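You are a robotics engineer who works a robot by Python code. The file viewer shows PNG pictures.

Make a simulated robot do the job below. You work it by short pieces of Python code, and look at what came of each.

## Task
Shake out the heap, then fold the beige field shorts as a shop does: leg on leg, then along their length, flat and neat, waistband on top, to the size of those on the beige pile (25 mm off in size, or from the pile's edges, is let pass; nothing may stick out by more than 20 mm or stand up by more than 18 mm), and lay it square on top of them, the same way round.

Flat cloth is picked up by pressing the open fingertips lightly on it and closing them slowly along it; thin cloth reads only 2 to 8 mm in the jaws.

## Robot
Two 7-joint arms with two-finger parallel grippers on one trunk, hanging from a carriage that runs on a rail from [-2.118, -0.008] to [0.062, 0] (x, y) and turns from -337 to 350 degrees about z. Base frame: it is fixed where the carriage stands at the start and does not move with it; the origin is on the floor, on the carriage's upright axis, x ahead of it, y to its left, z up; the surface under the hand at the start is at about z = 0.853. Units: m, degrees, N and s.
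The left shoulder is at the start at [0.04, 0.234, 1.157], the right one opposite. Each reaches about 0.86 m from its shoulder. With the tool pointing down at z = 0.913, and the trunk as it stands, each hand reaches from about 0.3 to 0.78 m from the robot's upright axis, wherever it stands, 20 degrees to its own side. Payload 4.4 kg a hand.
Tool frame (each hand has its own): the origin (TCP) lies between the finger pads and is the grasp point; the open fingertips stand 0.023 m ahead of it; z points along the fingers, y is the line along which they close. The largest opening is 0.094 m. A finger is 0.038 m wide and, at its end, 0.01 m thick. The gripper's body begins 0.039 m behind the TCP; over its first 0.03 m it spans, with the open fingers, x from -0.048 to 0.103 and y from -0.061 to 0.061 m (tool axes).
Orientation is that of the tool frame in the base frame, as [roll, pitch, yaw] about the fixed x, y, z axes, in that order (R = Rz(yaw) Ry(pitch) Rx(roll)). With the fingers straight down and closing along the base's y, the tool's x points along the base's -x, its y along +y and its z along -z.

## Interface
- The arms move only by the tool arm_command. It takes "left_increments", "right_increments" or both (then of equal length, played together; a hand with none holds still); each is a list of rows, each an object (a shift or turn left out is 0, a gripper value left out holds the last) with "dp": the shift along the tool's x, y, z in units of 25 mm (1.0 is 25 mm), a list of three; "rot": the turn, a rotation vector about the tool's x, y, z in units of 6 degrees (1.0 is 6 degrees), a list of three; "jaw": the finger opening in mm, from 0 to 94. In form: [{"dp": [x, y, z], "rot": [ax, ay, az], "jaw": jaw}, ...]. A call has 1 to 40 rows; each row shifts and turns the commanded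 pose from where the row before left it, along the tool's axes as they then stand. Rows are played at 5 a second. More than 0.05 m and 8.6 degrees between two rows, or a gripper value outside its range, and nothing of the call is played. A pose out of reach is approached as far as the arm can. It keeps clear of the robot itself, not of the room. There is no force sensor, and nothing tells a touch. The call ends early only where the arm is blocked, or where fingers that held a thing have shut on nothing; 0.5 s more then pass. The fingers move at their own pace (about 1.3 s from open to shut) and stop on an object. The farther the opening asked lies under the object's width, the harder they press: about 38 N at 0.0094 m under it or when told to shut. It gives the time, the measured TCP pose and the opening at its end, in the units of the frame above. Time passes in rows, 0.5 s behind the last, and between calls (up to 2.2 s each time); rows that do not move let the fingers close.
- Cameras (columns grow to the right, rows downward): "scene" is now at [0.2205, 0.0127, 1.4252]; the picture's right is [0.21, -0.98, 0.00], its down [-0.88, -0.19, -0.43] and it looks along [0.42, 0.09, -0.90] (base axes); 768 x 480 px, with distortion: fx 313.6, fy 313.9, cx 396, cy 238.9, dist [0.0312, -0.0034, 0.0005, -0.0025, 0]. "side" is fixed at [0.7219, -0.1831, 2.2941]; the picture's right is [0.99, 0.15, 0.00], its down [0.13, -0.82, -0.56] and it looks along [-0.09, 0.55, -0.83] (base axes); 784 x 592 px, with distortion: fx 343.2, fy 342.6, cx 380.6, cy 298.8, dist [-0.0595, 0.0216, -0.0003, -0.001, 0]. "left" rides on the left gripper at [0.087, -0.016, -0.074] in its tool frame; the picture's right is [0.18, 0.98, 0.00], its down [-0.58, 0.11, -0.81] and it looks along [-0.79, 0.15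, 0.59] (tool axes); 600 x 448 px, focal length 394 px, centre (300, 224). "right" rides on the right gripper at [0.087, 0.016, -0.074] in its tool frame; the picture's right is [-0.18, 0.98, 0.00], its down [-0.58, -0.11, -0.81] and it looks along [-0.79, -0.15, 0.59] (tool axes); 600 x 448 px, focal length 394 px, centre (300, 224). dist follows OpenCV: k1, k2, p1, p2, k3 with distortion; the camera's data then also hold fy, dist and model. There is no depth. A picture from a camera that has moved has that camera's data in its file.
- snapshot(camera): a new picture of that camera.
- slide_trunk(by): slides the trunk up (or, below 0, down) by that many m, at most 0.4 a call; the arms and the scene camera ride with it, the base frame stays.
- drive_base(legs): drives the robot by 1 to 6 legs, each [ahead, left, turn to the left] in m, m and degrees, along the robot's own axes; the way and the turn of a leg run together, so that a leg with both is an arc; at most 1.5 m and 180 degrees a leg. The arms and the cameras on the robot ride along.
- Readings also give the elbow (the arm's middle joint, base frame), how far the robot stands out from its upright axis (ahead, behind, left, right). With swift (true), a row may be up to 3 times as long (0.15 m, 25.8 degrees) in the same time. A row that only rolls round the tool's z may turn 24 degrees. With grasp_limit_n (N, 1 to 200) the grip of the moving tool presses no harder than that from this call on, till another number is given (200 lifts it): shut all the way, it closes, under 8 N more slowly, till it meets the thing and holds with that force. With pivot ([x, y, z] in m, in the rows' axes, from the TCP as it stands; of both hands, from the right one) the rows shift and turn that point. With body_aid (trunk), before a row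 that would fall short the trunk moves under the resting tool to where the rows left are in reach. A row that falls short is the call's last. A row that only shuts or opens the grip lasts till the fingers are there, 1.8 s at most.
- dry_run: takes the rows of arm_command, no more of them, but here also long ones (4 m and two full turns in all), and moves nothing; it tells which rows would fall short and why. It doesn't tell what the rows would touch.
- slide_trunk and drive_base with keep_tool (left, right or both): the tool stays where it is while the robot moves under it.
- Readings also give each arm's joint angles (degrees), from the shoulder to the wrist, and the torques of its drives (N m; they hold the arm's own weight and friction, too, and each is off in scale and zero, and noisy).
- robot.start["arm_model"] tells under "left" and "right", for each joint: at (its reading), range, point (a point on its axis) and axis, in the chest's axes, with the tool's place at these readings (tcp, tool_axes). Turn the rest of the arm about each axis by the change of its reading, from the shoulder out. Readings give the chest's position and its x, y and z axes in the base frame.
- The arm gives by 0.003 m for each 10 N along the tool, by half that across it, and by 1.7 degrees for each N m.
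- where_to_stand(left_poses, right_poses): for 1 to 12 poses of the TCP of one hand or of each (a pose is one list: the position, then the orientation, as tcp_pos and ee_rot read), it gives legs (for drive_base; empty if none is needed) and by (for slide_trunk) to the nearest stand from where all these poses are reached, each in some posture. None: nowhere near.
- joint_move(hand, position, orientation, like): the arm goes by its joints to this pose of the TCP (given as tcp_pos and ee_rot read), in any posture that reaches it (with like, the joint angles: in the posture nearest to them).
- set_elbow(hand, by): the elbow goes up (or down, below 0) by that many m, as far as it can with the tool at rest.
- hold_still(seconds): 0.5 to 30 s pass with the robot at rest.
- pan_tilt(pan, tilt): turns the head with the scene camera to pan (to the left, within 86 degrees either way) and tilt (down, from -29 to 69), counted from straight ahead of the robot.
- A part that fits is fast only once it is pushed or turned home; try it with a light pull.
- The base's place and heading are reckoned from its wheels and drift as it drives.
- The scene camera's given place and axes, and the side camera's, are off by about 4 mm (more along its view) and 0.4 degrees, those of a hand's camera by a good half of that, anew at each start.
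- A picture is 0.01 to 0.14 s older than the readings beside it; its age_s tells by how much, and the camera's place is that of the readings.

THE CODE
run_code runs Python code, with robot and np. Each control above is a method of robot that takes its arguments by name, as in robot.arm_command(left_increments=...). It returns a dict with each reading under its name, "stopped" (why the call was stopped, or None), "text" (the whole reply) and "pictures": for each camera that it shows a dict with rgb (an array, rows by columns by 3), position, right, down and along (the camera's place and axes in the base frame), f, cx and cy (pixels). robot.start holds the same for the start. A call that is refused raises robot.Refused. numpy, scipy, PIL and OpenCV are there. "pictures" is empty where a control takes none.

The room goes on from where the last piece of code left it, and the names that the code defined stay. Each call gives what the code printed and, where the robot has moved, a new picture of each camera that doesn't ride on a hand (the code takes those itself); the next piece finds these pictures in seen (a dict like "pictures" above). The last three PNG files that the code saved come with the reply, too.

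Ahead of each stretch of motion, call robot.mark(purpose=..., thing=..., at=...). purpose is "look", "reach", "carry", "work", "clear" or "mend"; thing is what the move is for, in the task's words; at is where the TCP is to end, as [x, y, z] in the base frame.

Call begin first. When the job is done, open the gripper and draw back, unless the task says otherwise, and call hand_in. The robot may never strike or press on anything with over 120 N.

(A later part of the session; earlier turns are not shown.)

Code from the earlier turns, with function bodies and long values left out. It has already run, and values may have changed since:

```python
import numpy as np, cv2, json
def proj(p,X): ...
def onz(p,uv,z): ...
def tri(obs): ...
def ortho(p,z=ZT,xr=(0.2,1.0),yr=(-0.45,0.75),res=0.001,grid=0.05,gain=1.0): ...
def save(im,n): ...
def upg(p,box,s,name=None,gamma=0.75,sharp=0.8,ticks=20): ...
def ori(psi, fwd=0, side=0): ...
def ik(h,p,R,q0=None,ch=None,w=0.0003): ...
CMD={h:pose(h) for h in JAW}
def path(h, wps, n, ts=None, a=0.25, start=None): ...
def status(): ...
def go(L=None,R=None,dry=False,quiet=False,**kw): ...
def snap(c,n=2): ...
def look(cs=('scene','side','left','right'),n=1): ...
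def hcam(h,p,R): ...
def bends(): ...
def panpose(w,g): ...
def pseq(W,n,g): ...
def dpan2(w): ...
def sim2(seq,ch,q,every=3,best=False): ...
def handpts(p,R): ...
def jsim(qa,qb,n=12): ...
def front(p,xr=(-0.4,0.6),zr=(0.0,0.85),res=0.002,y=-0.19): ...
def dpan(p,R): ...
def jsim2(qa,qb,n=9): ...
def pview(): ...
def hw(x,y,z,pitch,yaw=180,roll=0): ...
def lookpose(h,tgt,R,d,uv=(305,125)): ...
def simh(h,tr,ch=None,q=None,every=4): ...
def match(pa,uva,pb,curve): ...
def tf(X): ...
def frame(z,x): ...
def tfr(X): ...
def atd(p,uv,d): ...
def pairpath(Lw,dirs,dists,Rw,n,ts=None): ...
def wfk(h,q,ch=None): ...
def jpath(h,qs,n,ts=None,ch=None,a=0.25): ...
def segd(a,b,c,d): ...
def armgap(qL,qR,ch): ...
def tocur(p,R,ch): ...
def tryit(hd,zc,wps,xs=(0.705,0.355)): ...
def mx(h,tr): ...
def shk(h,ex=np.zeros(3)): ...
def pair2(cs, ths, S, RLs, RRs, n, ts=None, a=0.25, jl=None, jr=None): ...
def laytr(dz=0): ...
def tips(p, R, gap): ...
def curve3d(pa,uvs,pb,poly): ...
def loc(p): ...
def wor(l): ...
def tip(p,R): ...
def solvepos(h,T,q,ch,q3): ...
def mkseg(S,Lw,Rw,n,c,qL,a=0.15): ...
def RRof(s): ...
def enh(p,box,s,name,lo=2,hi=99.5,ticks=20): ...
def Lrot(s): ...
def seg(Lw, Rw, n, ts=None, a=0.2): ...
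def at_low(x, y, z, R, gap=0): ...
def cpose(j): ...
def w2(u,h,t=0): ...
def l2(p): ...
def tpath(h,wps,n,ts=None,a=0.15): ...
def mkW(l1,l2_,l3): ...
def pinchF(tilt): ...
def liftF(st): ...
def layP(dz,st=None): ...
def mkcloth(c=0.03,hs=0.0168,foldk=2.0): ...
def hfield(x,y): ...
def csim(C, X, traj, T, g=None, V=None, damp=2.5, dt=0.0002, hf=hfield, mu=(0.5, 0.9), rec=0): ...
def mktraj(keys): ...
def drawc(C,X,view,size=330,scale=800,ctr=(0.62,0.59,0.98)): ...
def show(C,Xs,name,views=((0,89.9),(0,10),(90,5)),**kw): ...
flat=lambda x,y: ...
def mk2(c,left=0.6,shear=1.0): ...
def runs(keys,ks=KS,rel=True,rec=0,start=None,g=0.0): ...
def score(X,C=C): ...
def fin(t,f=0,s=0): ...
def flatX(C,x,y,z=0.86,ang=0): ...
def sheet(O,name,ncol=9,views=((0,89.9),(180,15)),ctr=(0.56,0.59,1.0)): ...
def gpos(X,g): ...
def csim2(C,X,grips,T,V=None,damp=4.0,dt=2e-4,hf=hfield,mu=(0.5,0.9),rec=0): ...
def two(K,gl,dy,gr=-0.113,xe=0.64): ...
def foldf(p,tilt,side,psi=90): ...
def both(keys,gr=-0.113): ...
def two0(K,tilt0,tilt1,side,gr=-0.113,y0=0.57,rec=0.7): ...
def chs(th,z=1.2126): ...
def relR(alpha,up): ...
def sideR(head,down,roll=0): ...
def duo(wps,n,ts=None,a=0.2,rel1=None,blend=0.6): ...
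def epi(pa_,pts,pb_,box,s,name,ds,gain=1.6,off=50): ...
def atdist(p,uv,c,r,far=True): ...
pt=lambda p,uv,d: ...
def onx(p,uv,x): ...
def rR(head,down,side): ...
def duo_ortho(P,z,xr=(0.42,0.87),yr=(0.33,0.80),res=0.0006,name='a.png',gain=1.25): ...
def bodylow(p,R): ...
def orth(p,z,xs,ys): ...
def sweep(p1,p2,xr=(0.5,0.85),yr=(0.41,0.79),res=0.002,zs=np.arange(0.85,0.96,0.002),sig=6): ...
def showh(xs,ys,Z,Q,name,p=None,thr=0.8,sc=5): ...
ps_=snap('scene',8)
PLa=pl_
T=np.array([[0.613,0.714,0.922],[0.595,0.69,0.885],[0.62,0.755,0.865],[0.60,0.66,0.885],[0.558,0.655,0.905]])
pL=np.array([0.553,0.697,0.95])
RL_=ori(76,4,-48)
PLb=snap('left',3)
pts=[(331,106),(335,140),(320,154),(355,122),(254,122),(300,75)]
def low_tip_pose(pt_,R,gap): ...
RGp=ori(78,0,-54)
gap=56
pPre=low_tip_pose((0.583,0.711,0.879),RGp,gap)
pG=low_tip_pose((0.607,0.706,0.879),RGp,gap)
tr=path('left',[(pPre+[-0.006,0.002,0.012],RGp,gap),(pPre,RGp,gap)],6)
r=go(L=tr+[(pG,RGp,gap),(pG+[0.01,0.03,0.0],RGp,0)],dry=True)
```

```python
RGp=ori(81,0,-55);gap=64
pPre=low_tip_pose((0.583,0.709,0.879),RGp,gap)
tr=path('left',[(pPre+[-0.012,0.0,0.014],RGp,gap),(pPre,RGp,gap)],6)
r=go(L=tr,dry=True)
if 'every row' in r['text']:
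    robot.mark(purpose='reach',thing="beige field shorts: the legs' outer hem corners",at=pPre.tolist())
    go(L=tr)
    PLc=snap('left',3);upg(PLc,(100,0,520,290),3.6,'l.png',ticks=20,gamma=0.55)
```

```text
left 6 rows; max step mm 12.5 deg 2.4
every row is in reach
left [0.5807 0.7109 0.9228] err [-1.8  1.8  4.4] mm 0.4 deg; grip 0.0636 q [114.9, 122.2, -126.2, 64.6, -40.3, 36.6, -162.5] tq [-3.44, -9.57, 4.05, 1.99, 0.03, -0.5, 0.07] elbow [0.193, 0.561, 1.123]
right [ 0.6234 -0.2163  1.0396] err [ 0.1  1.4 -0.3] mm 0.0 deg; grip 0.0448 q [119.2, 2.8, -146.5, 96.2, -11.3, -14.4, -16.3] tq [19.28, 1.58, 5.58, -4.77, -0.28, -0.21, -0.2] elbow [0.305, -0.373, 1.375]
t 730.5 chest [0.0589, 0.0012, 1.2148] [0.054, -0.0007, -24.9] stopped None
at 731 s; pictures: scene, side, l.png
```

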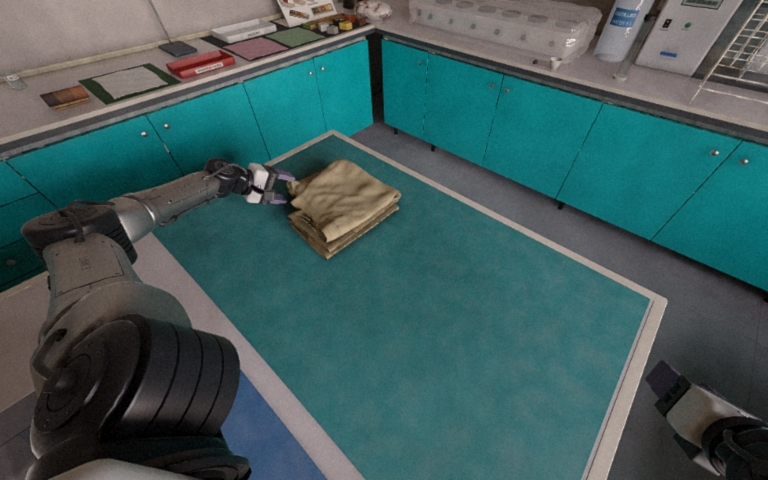

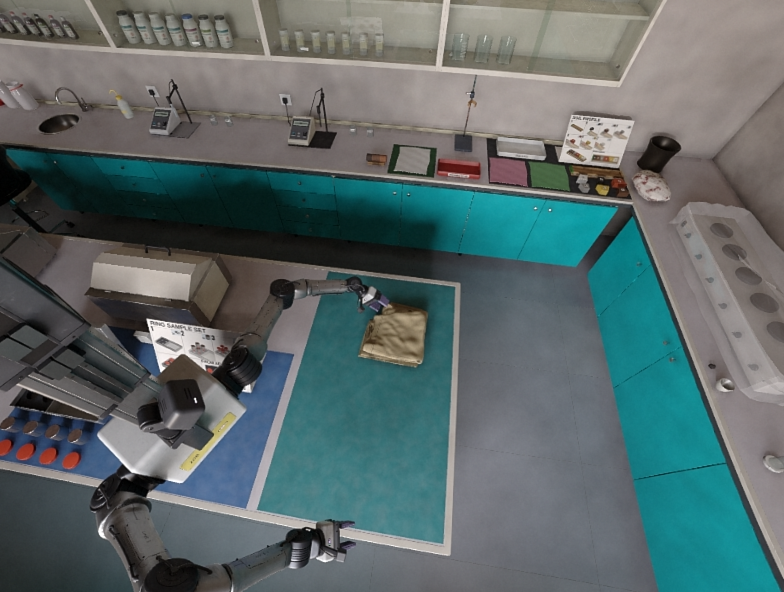

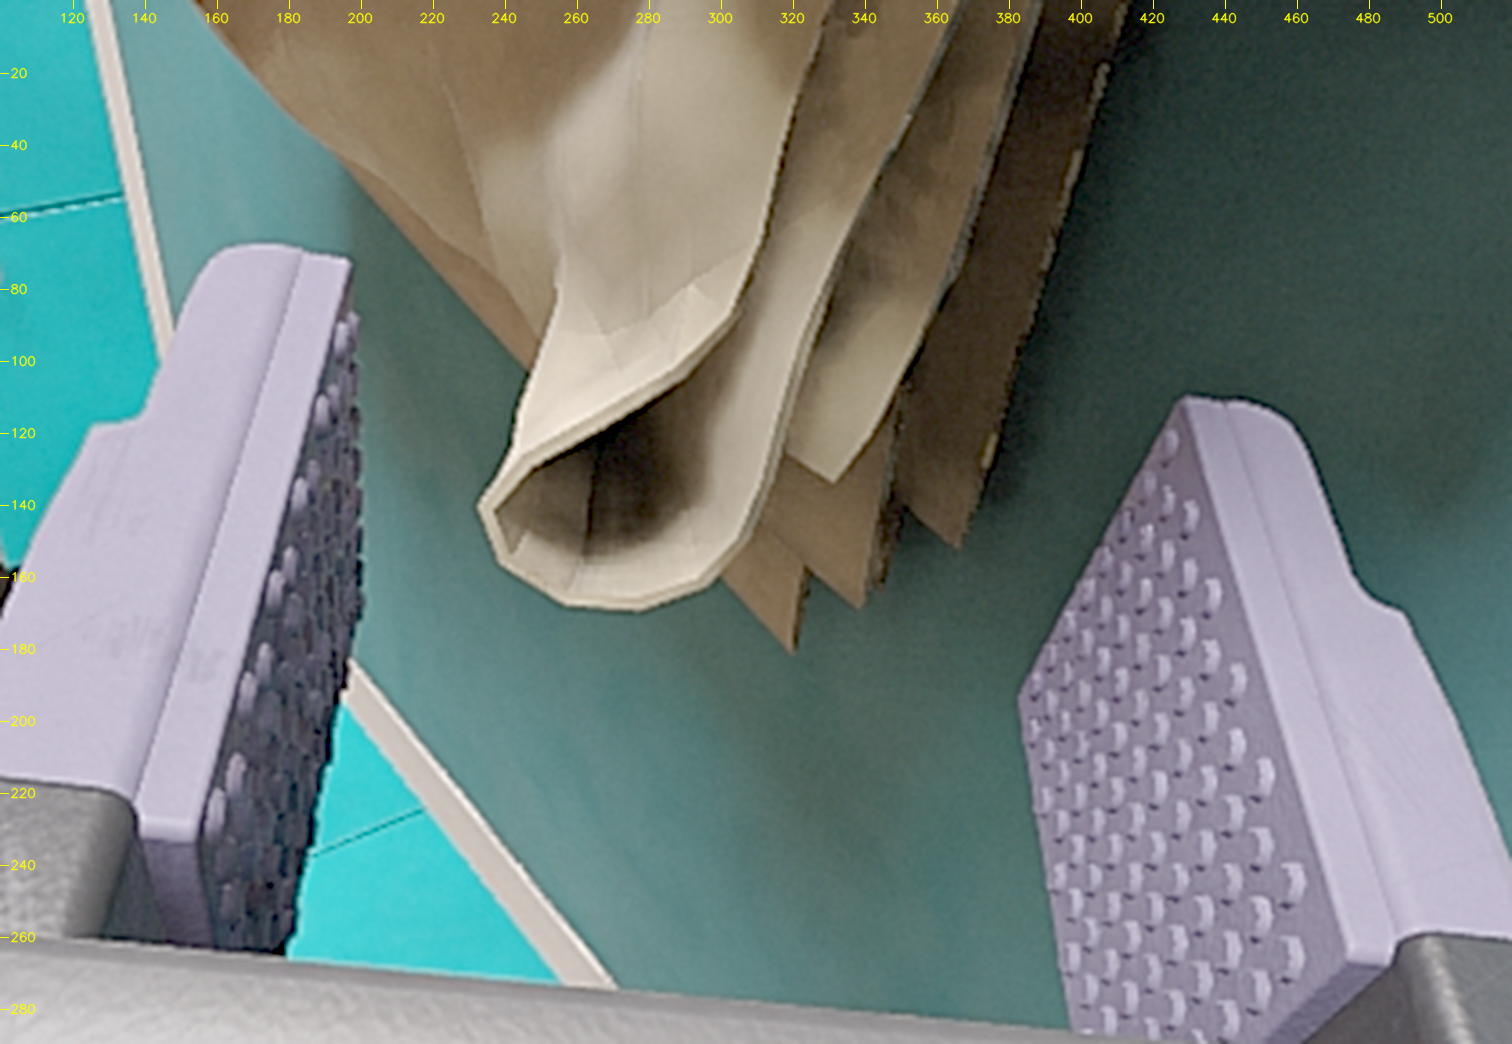

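```python
PLc=snap('left',2);print(np.round(PLc['raw']['position']-hcam('left',*CMD['left'])['position'],4))
s_=snap('scene',1);print(np.round(s_['raw']['position']-ps_['raw']['position'],4))
upg(PLc,(200,0,460,220),5,'l.png',ticks=20,gamma=0.55)
```

```text
[-0.0018  0.0026  0.0041]
[-0.0002  0.0008  0.0003]
at 731 s; pictures: l.png
```

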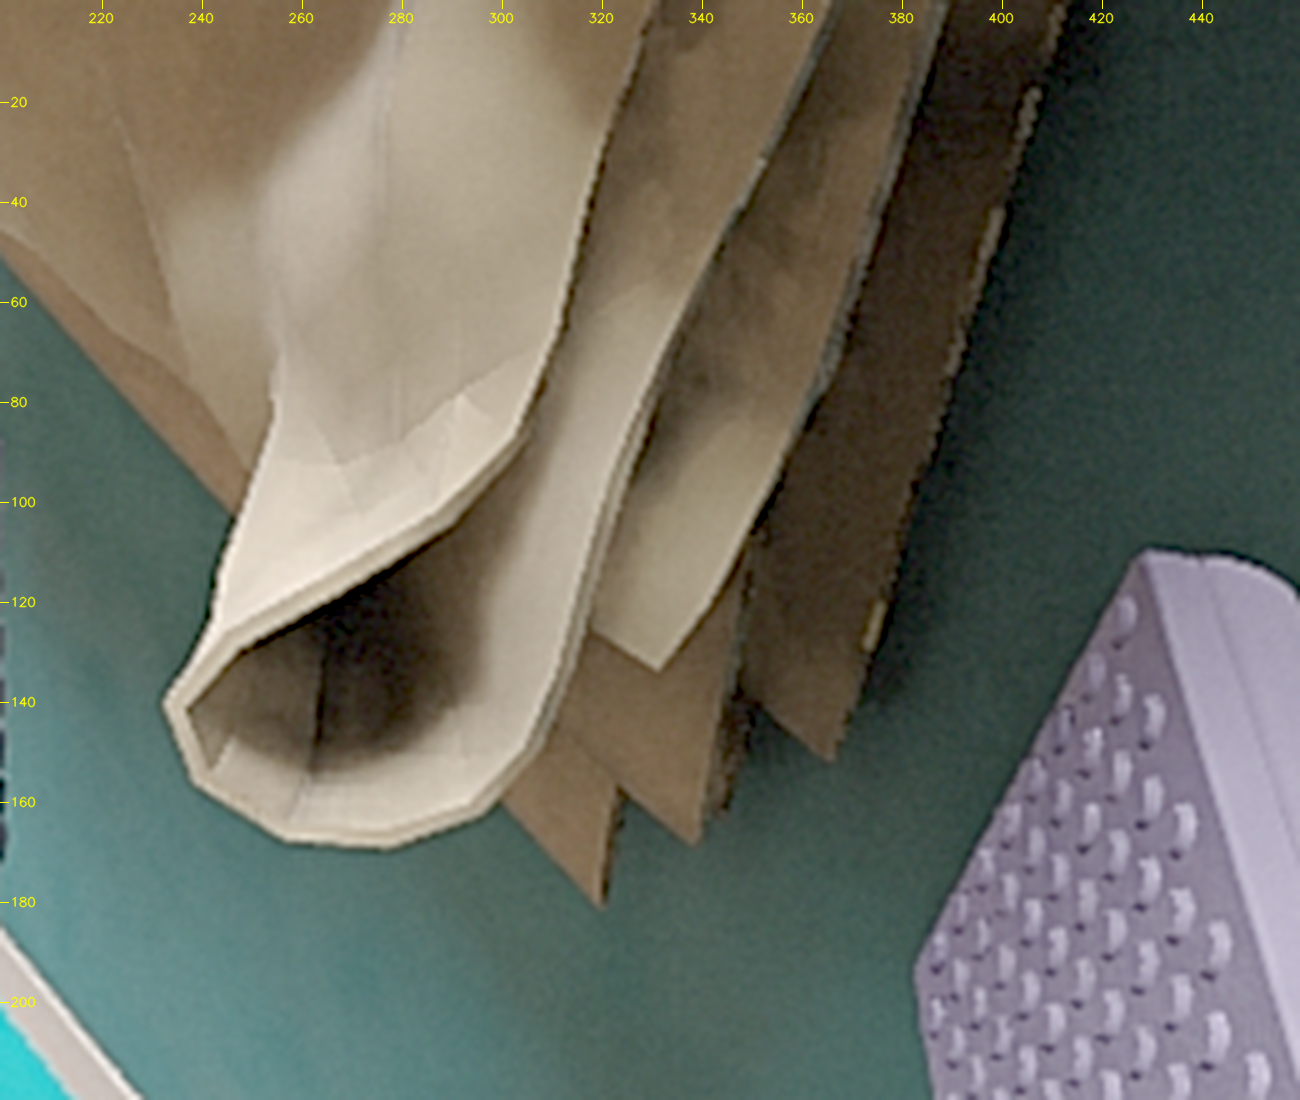

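```python
pc,Rc=CMD['left'];Rv=ori(90,0,0)
tr=path('left',[(pc+[-0.002,0,0.028],ori(82,0,-50),50),((0.603,0.695,0.965),ori(87,0,-22),5),((0.621,0.692,0.945),Rv,0),((0.621,0.700,0.912),Rv,0)],17,ts=[0.22,0.52,0.78,1.0],a=0.12)
print(mx('left',tr));simh('left',tr,every=4)
for p,R,j in tr[::2]: t=tips(p,R,j);print(np.round(t[np.argmin(t[:,2])],3),round(j))
r=go(L=tr,dry=True)
if 'every row' in r['text']:
    robot.mark(purpose='work',thing="beige field shorts: press the legs' hem corner flat",at=[0.621,0.70,0.912])
    go(L=tr)
    P=look(('scene','side','left'),2);upg(P['left'],(50,0,550,300),3,'l.png',ticks=50,gamma=0.6);enh(P['scene'],(265,135,415,275),7,'s.png',ticks=10)
```

```text
(np.float64(10.874583459099489), np.float64(6.33559303066561))
l 0 [0.58 0.71 0.92] [ 115  122 -127   65  -41   36 -162] err 0 0.0 elb [0.19 0.56 1.12]
l 4 [0.58 0.71 0.95] [  99  118 -118   69  -46   35 -148] err 0 0.0 elb [0.2  0.57 1.18]
l 8 [0.6  0.69 0.96] [  79  108 -104   66  -66   50 -118] err 0 0.0 elb [0.27 0.57 1.23]
l 12 [0.62 0.69 0.94] [  71   94 -100   49  -69   69 -114] err 0 0.0 elb [0.35 0.54 1.21]
l 16 [0.62 0.7  0.91] [  65   90 -104   43  -60   65 -120] err 0 0.0 elb [0.37 0.53 1.2 ]
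[0.58  0.729 0.874] 63
[0.578 0.729 0.893] 56
[0.578 0.728 0.912] 43
[0.588 0.72  0.93 ] 23
[0.602 0.714 0.939] 5
[0.609 0.712 0.932] 2
[0.621 0.711 0.92 ] 0
[0.621 0.715 0.901] 0
[0.621 0.719 0.889] 0
left 17 rows; max step mm 10.9 deg 6.3
every row is in reach
left [0.622  0.6999 0.9133] err [ 1.  -0.1  1.3] mm 0.2 deg; grip 0.0 q [59.8, 90.3, -98.0, 42.5, -59.7, 65.3, -119.6] tq [4.1, 14.09, 2.29, -3.19, -0.06, -0.04, 0.05] elbow [0.372, 0.527, 1.196]
right [ 0.6238 -0.2175  1.0401] err [0.5 0.2 0.2] mm 0.0 deg; grip 0.0448 q [119.2, 2.8, -146.4, 96.2, -11.3, -14.3, -16.3] tq [19.29, 0.86, 5.53, -4.59, -0.18, -0.29, -0.2] elbow [0.305, -0.373, 1.375]
t 734.4 chest [0.0593, 0.0004, 1.2146] [0.0541, -0.0007, -24.9] stopped None
at 734 s; pictures: scene, side, l.png, s.png
```

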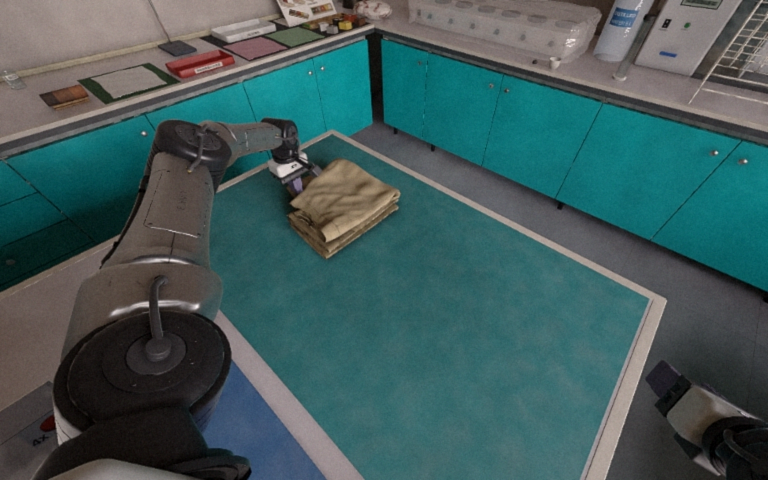

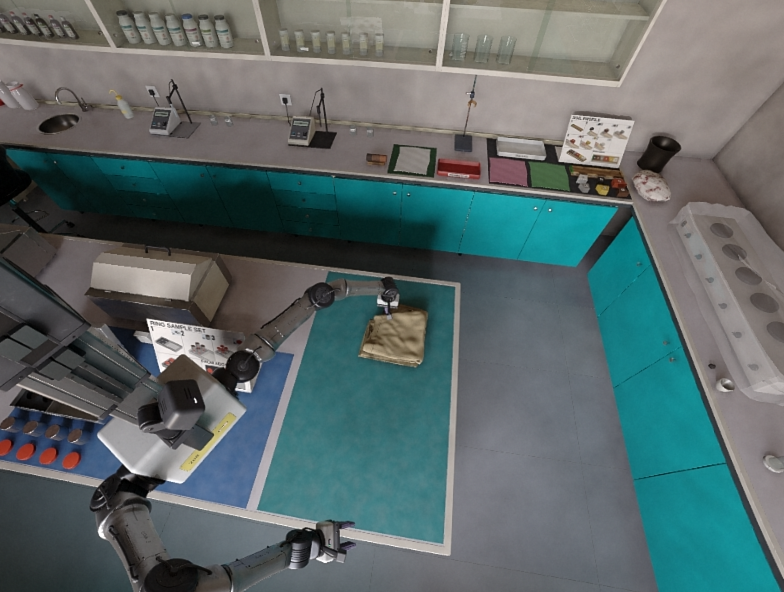

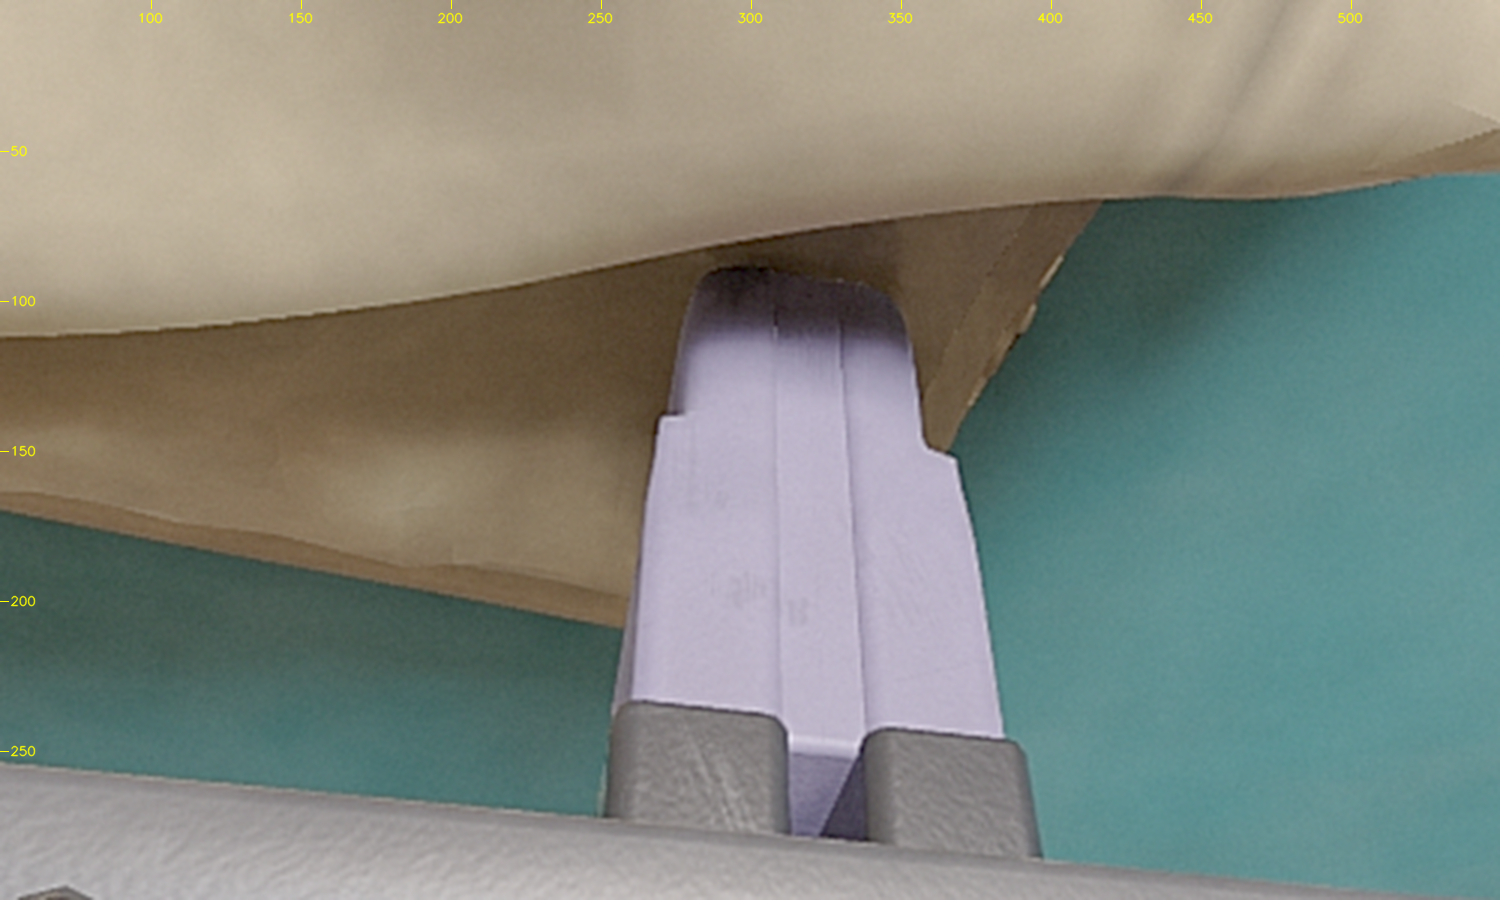

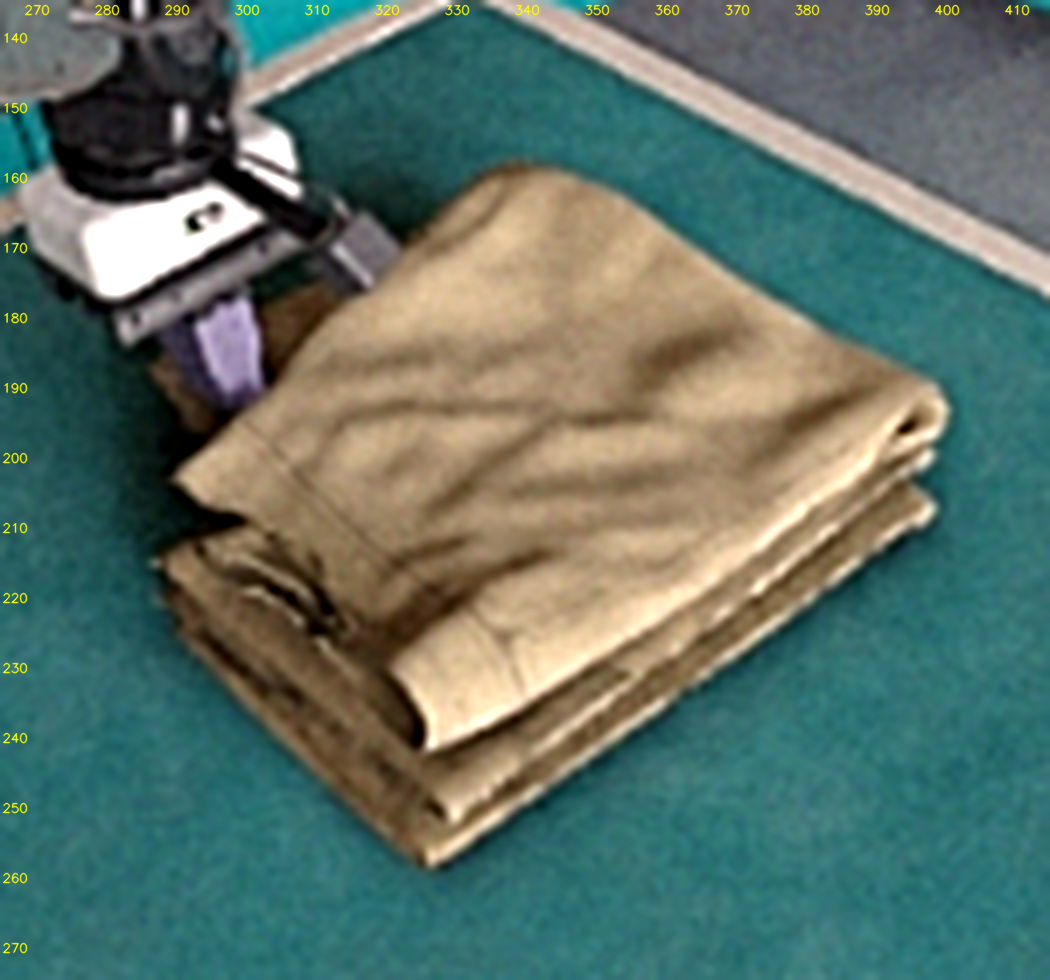

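```python
pl_=P['left'];print(np.round(onz(pl_,(255,198),0.888),3),np.round(onz(pl_,(255,208),0.87),3),np.round(onz(pl_,(60,164),0.89),3),np.round(onz(pl_,(60,172),0.87),3))
tr=path('left',[((0.623,0.722,0.9125),Rv,0)],7)
robot.mark(purpose='work',thing="beige field shorts: draw the legs' corner out to the pile's edge",at=[0.623,0.722,0.9125])
go(L=tr)
P=look(('scene','side','left'),3);upg(P['left'],(50,0,550,300),3,'l.png',ticks=50,gamma=0.6);duo_ortho(P,0.905)
```

```text
[[0.635 0.733 0.888]] [[0.633 0.762 0.87 ]] [[0.702 0.725 0.89 ]] [[0.716 0.753 0.87 ]]
left [0.6237 0.7206 0.9131] err [ 0.7 -1.4  0.6] mm 0.2 deg; grip 0.0 q [57.2, 85.3, -98.8, 29.8, -53.4, 68.5, -127.6] tq [5.94, 16.36, 1.8, -3.8, -0.17, -0.44, 0.09] elbow [0.394, 0.512, 1.177]
right [ 0.6237 -0.2179  1.0402] err [ 0.4 -0.2  0.3] mm 0.1 deg; grip 0.0448 q [119.3, 2.8, -146.5, 96.2, -11.3, -14.3, -16.3] tq [19.45, 1.04, 5.63, -4.59, -0.24, -0.25, -0.14] elbow [0.305, -0.373, 1.375]
t 736.0 chest [0.0592, -0.0, 1.2146] [0.054, -0.0007, -24.9] stopped None
at 736 s; pictures: scene, side, l.png, a.png
```

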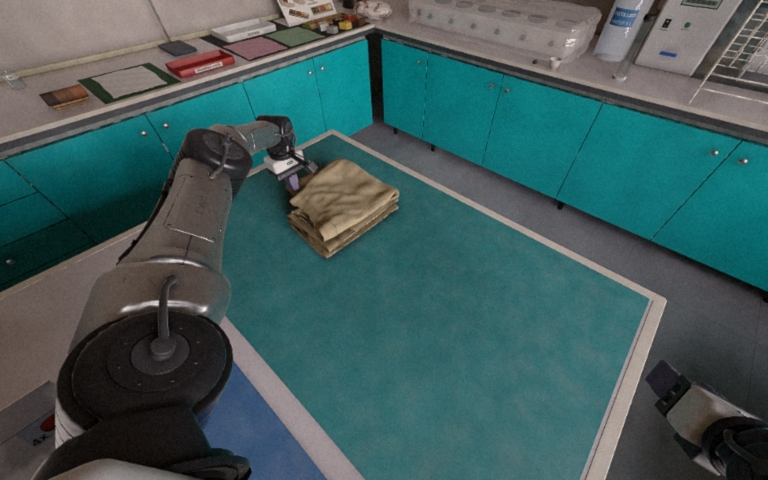

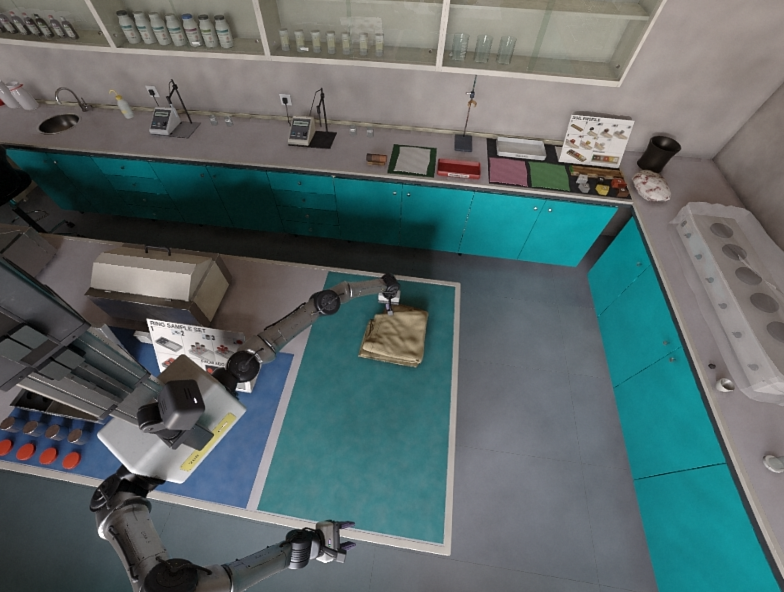

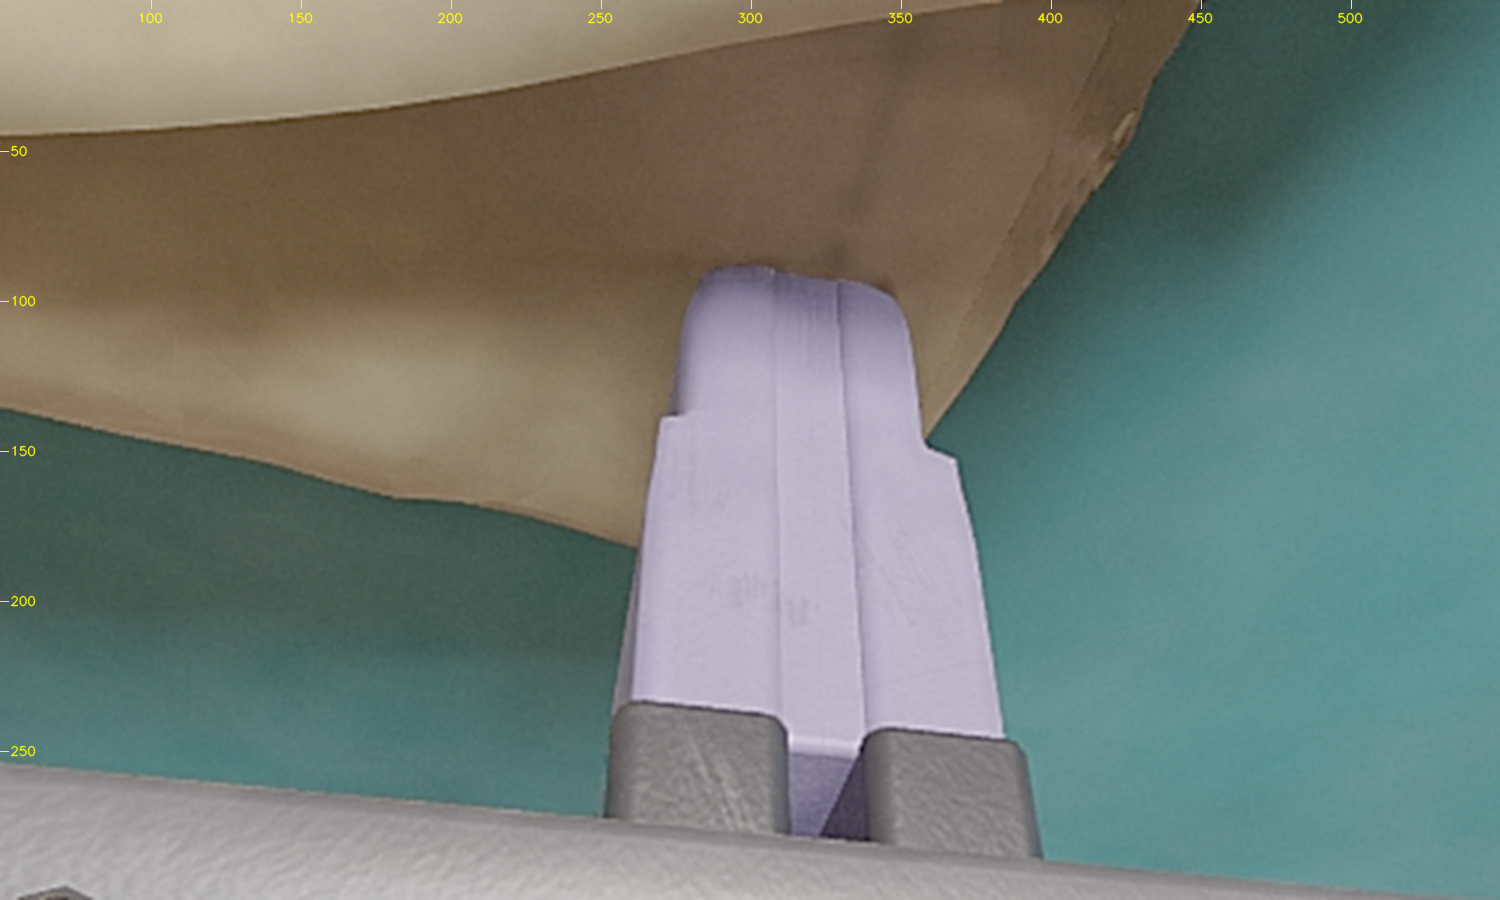

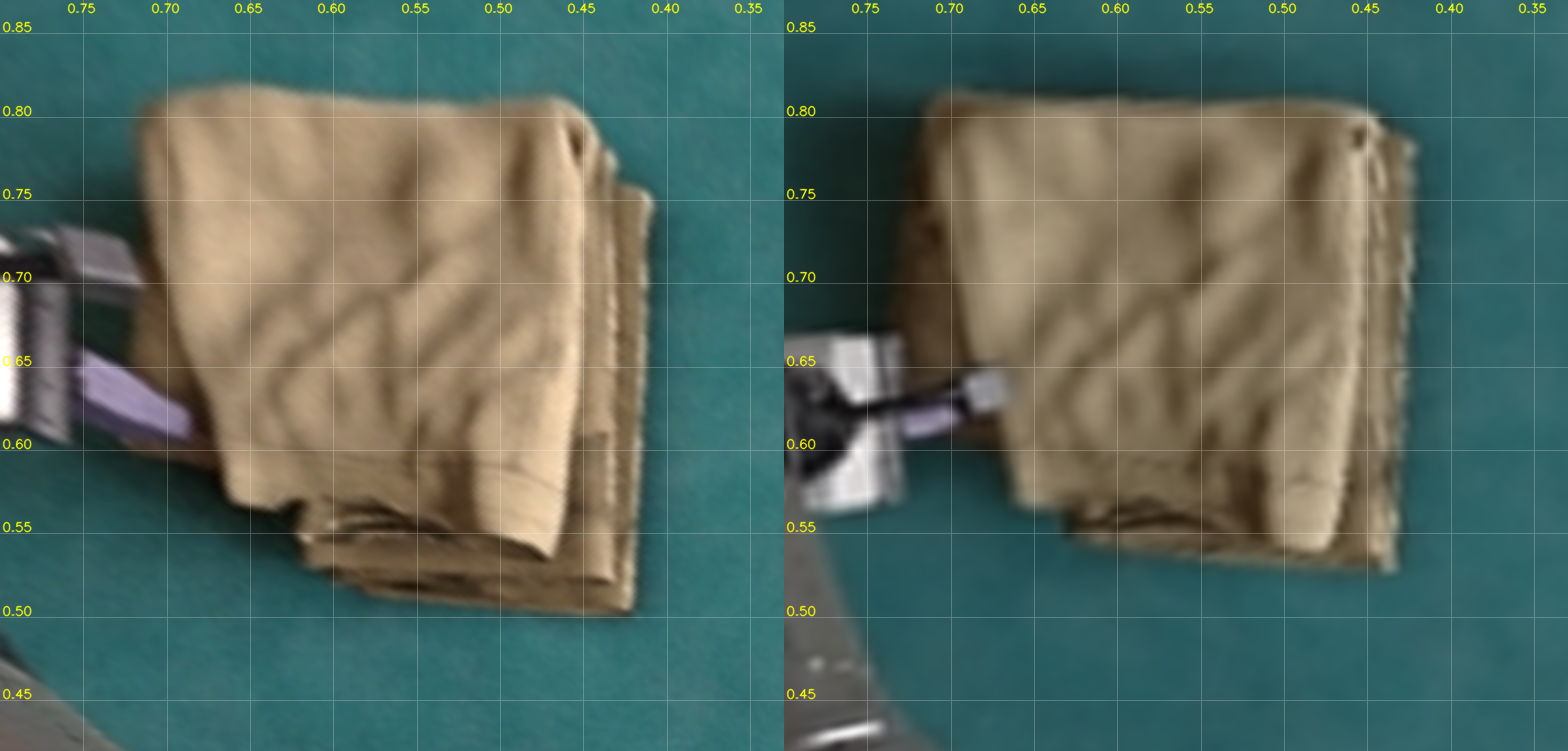

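```python
pl_=P['left'];print(np.round(onz(pl_,(255,181),0.888),3),np.round(onz(pl_,(60,137),0.89),3))
tr=path('left',[((0.623,0.724,0.9085),Rv,0),((0.623,0.732,0.9085),Rv,0)],6,ts=[0.4,1.0],a=0)
tr+=path('left',[((0.621,0.73,0.94),Rv,0),((0.60,0.70,0.975),ori(90,0,-8),30)],7,start=tr[-1],a=0.2)
r=go(L=tr,dry=True)
if 'every row' in r['text']:
    go(L=tr)
    P=look(('scene','side','left'),3);upg(P['left'],(50,0,550,300),3,'l.png',ticks=50,gamma=0.6);duo_ortho(P,0.905);enh(P['scene'],(265,135,415,275),7,'s.png',ticks=10)
```

```text
[[0.637 0.744 0.888]] [[0.699 0.733 0.89 ]]
left 13 rows; max step mm 16.0 deg 2.3
every row is in reach
left [0.5998 0.6998 0.9745] err [-0.2 -0.2 -0.5] mm 0.3 deg; grip 0.0302 q [69.1, 103.4, -94.8, 59.8, -69.3, 64.0, -113.0] tq [2.17, 10.13, 6.19, -2.18, 0.26, -0.32, 0.07] elbow [0.301, 0.556, 1.232]
right [ 0.6234 -0.2177  1.04  ] err [0.1 0.  0.1] mm 0.1 deg; grip 0.0448 q [119.3, 2.8, -146.4, 96.2, -11.3, -14.3, -16.3] tq [19.41, 0.72, 5.39, -4.68, -0.2, -0.27, -0.18] elbow [0.305, -0.373, 1.375]
t 739.6 chest [0.059, 0.0002, 1.214] [0.0541, -0.0007, -24.9] stopped None
at 740 s; pictures: scene, side, l.png, a.png, s.png
```

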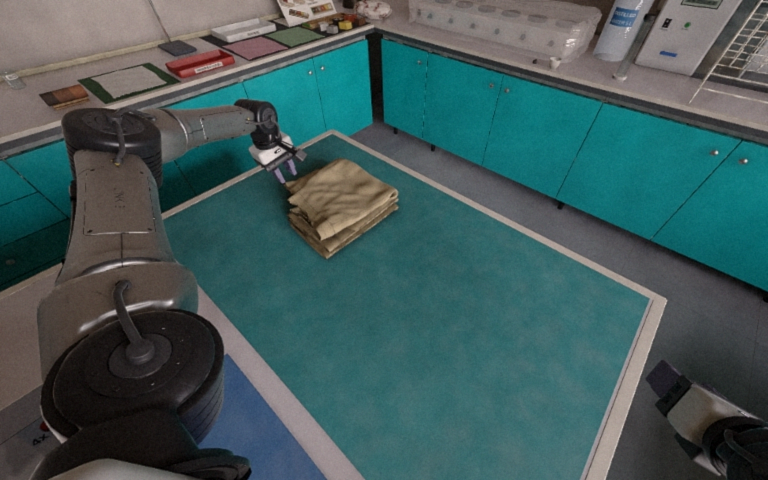

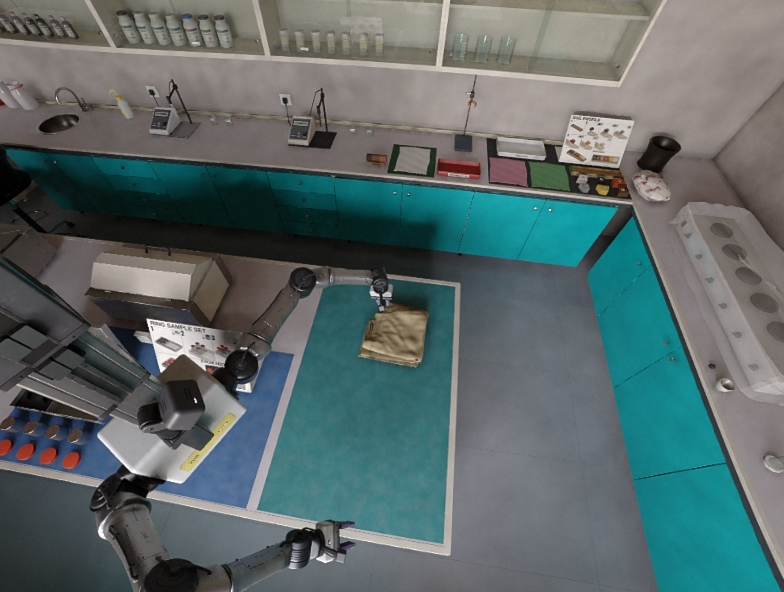

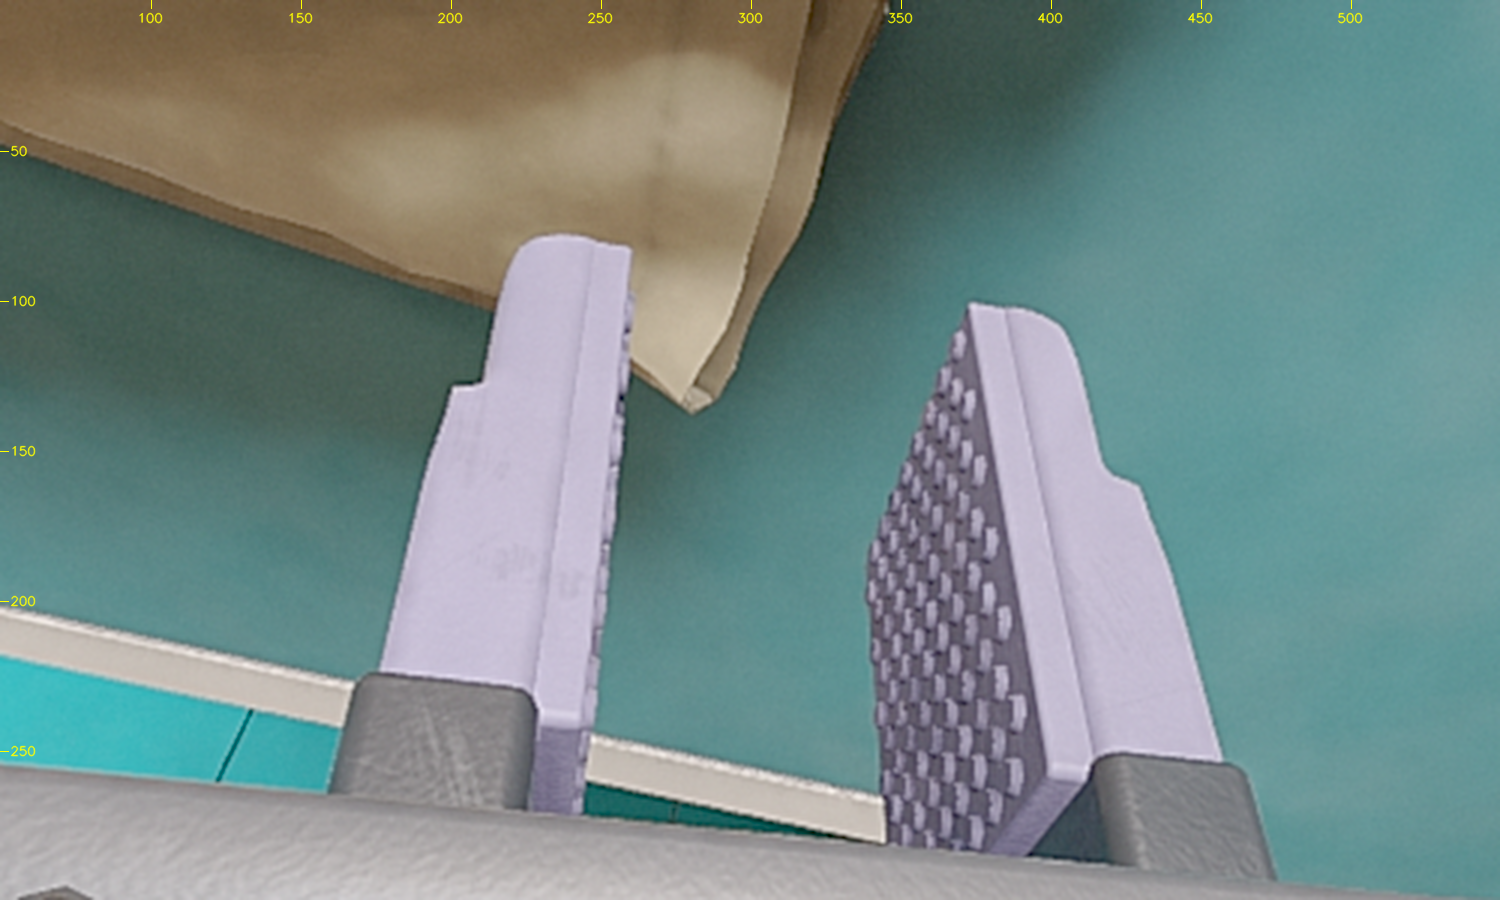

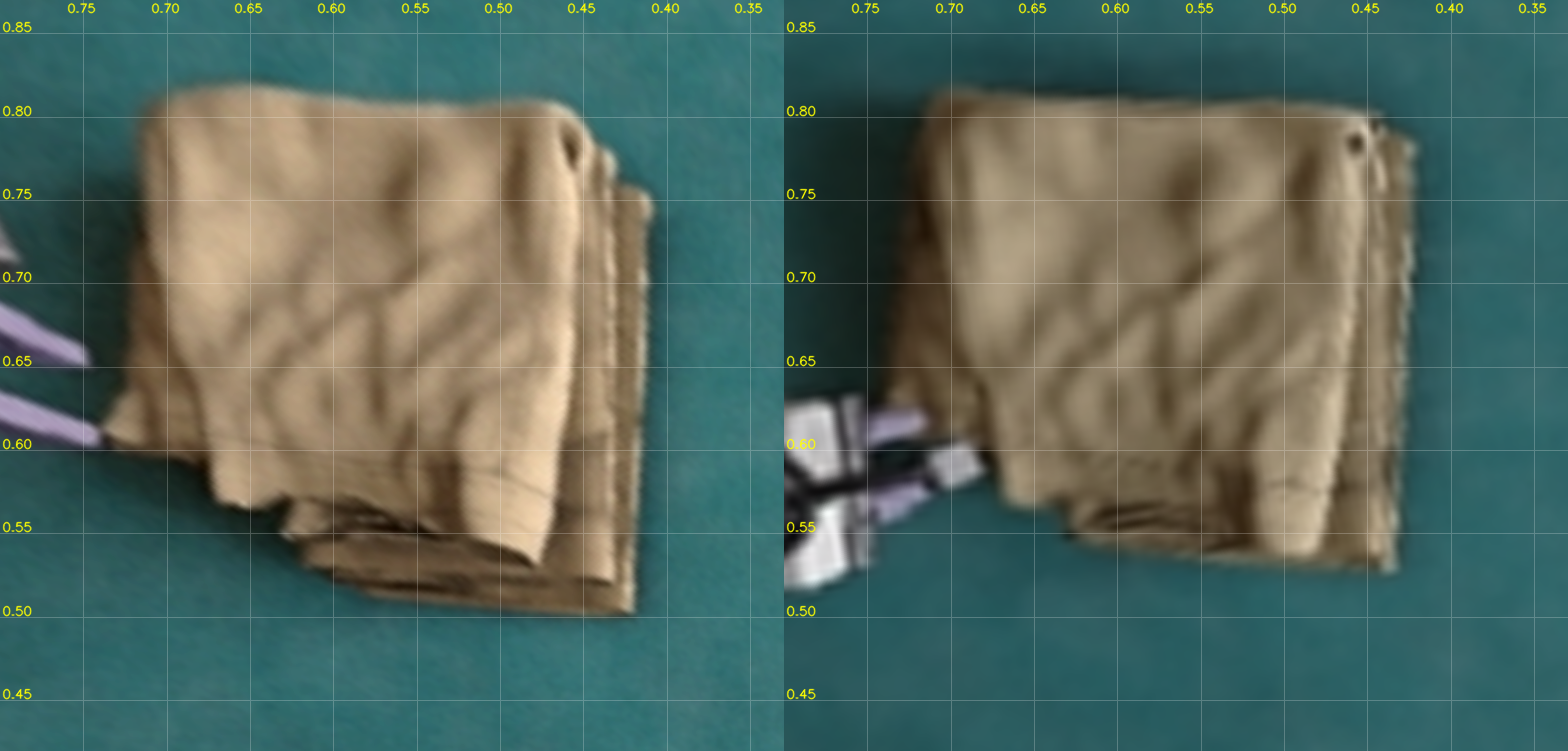

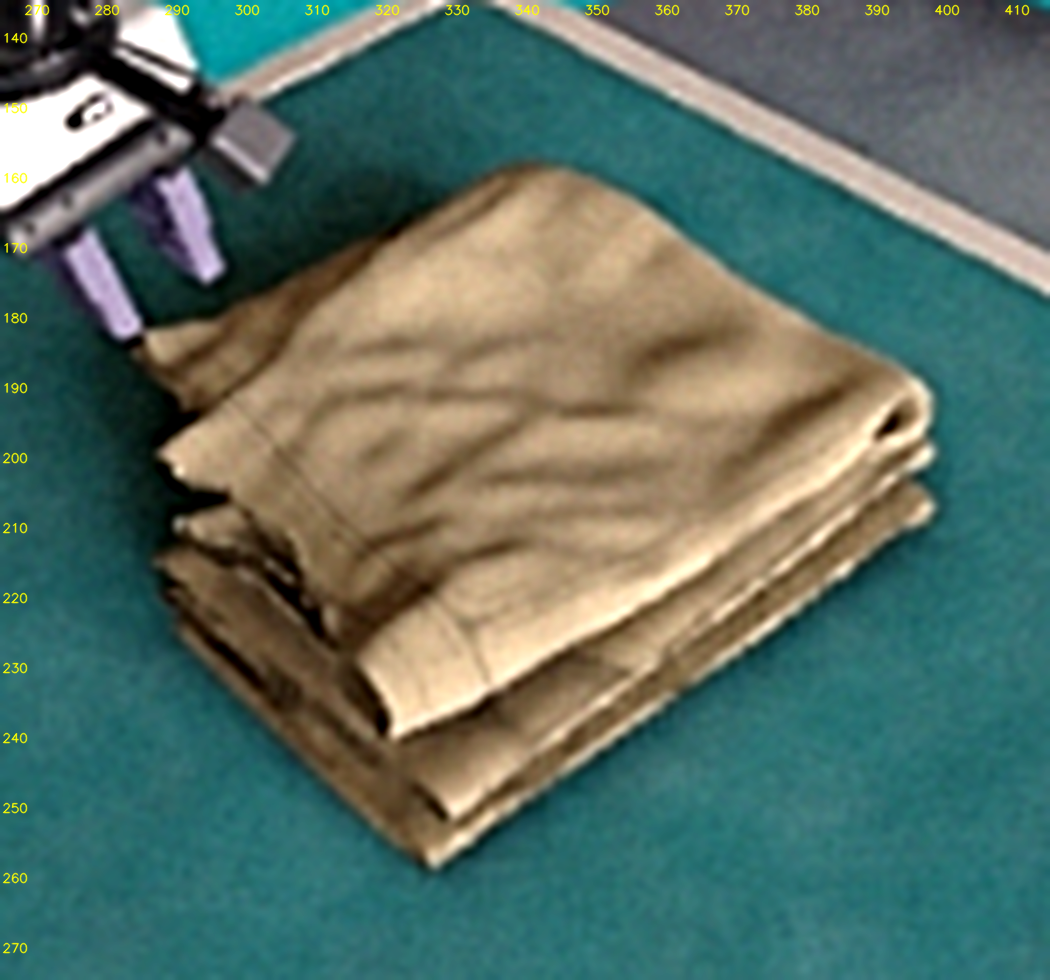

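```python
import inspect
print(status())
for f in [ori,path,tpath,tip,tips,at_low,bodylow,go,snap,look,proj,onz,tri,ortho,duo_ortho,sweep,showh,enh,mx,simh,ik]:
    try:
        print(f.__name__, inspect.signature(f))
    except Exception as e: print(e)
P={c:snap(c,1) for c in ['scene','side','left']}
print(type(P['scene']))
```

```text
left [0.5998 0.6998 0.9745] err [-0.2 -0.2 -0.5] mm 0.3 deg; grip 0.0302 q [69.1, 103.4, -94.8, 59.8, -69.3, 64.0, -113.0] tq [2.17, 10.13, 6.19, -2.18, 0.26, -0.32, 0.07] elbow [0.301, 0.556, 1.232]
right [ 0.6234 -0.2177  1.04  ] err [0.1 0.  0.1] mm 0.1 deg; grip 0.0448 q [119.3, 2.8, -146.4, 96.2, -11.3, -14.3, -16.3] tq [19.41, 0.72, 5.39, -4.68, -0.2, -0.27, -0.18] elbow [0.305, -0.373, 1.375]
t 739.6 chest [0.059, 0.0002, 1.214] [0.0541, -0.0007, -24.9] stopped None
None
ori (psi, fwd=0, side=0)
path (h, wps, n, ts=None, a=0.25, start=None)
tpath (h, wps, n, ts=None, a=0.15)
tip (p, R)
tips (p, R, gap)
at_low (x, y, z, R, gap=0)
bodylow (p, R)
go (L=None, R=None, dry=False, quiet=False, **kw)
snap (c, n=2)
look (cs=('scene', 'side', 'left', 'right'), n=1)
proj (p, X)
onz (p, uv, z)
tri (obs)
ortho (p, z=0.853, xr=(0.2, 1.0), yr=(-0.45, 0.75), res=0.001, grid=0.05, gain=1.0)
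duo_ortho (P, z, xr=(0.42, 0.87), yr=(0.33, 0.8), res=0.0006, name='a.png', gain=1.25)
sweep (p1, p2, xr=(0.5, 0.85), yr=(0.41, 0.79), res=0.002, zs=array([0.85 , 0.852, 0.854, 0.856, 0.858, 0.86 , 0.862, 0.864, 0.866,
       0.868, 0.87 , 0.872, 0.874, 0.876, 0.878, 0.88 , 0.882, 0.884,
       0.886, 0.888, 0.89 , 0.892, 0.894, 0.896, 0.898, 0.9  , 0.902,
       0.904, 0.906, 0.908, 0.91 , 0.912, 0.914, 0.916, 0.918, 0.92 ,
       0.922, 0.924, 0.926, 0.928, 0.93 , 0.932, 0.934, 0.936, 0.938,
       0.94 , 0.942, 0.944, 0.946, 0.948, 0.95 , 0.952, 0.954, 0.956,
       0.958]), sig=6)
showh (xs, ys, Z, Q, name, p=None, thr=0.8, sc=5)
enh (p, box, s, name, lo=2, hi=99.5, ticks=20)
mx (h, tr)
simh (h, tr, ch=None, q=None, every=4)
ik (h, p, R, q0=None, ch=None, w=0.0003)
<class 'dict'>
at 740 s; pictures: none, as the robot has not moved
```

```python
duo_ortho(P,0.905)
enh(P['scene'],(265,135,415,275),7,'s.png',ticks=10)
save(P['left']['rgb'],'l.png') if True else None
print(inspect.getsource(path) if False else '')
```

```text
at 740 s; pictures: a.png, s.png, l.png
```

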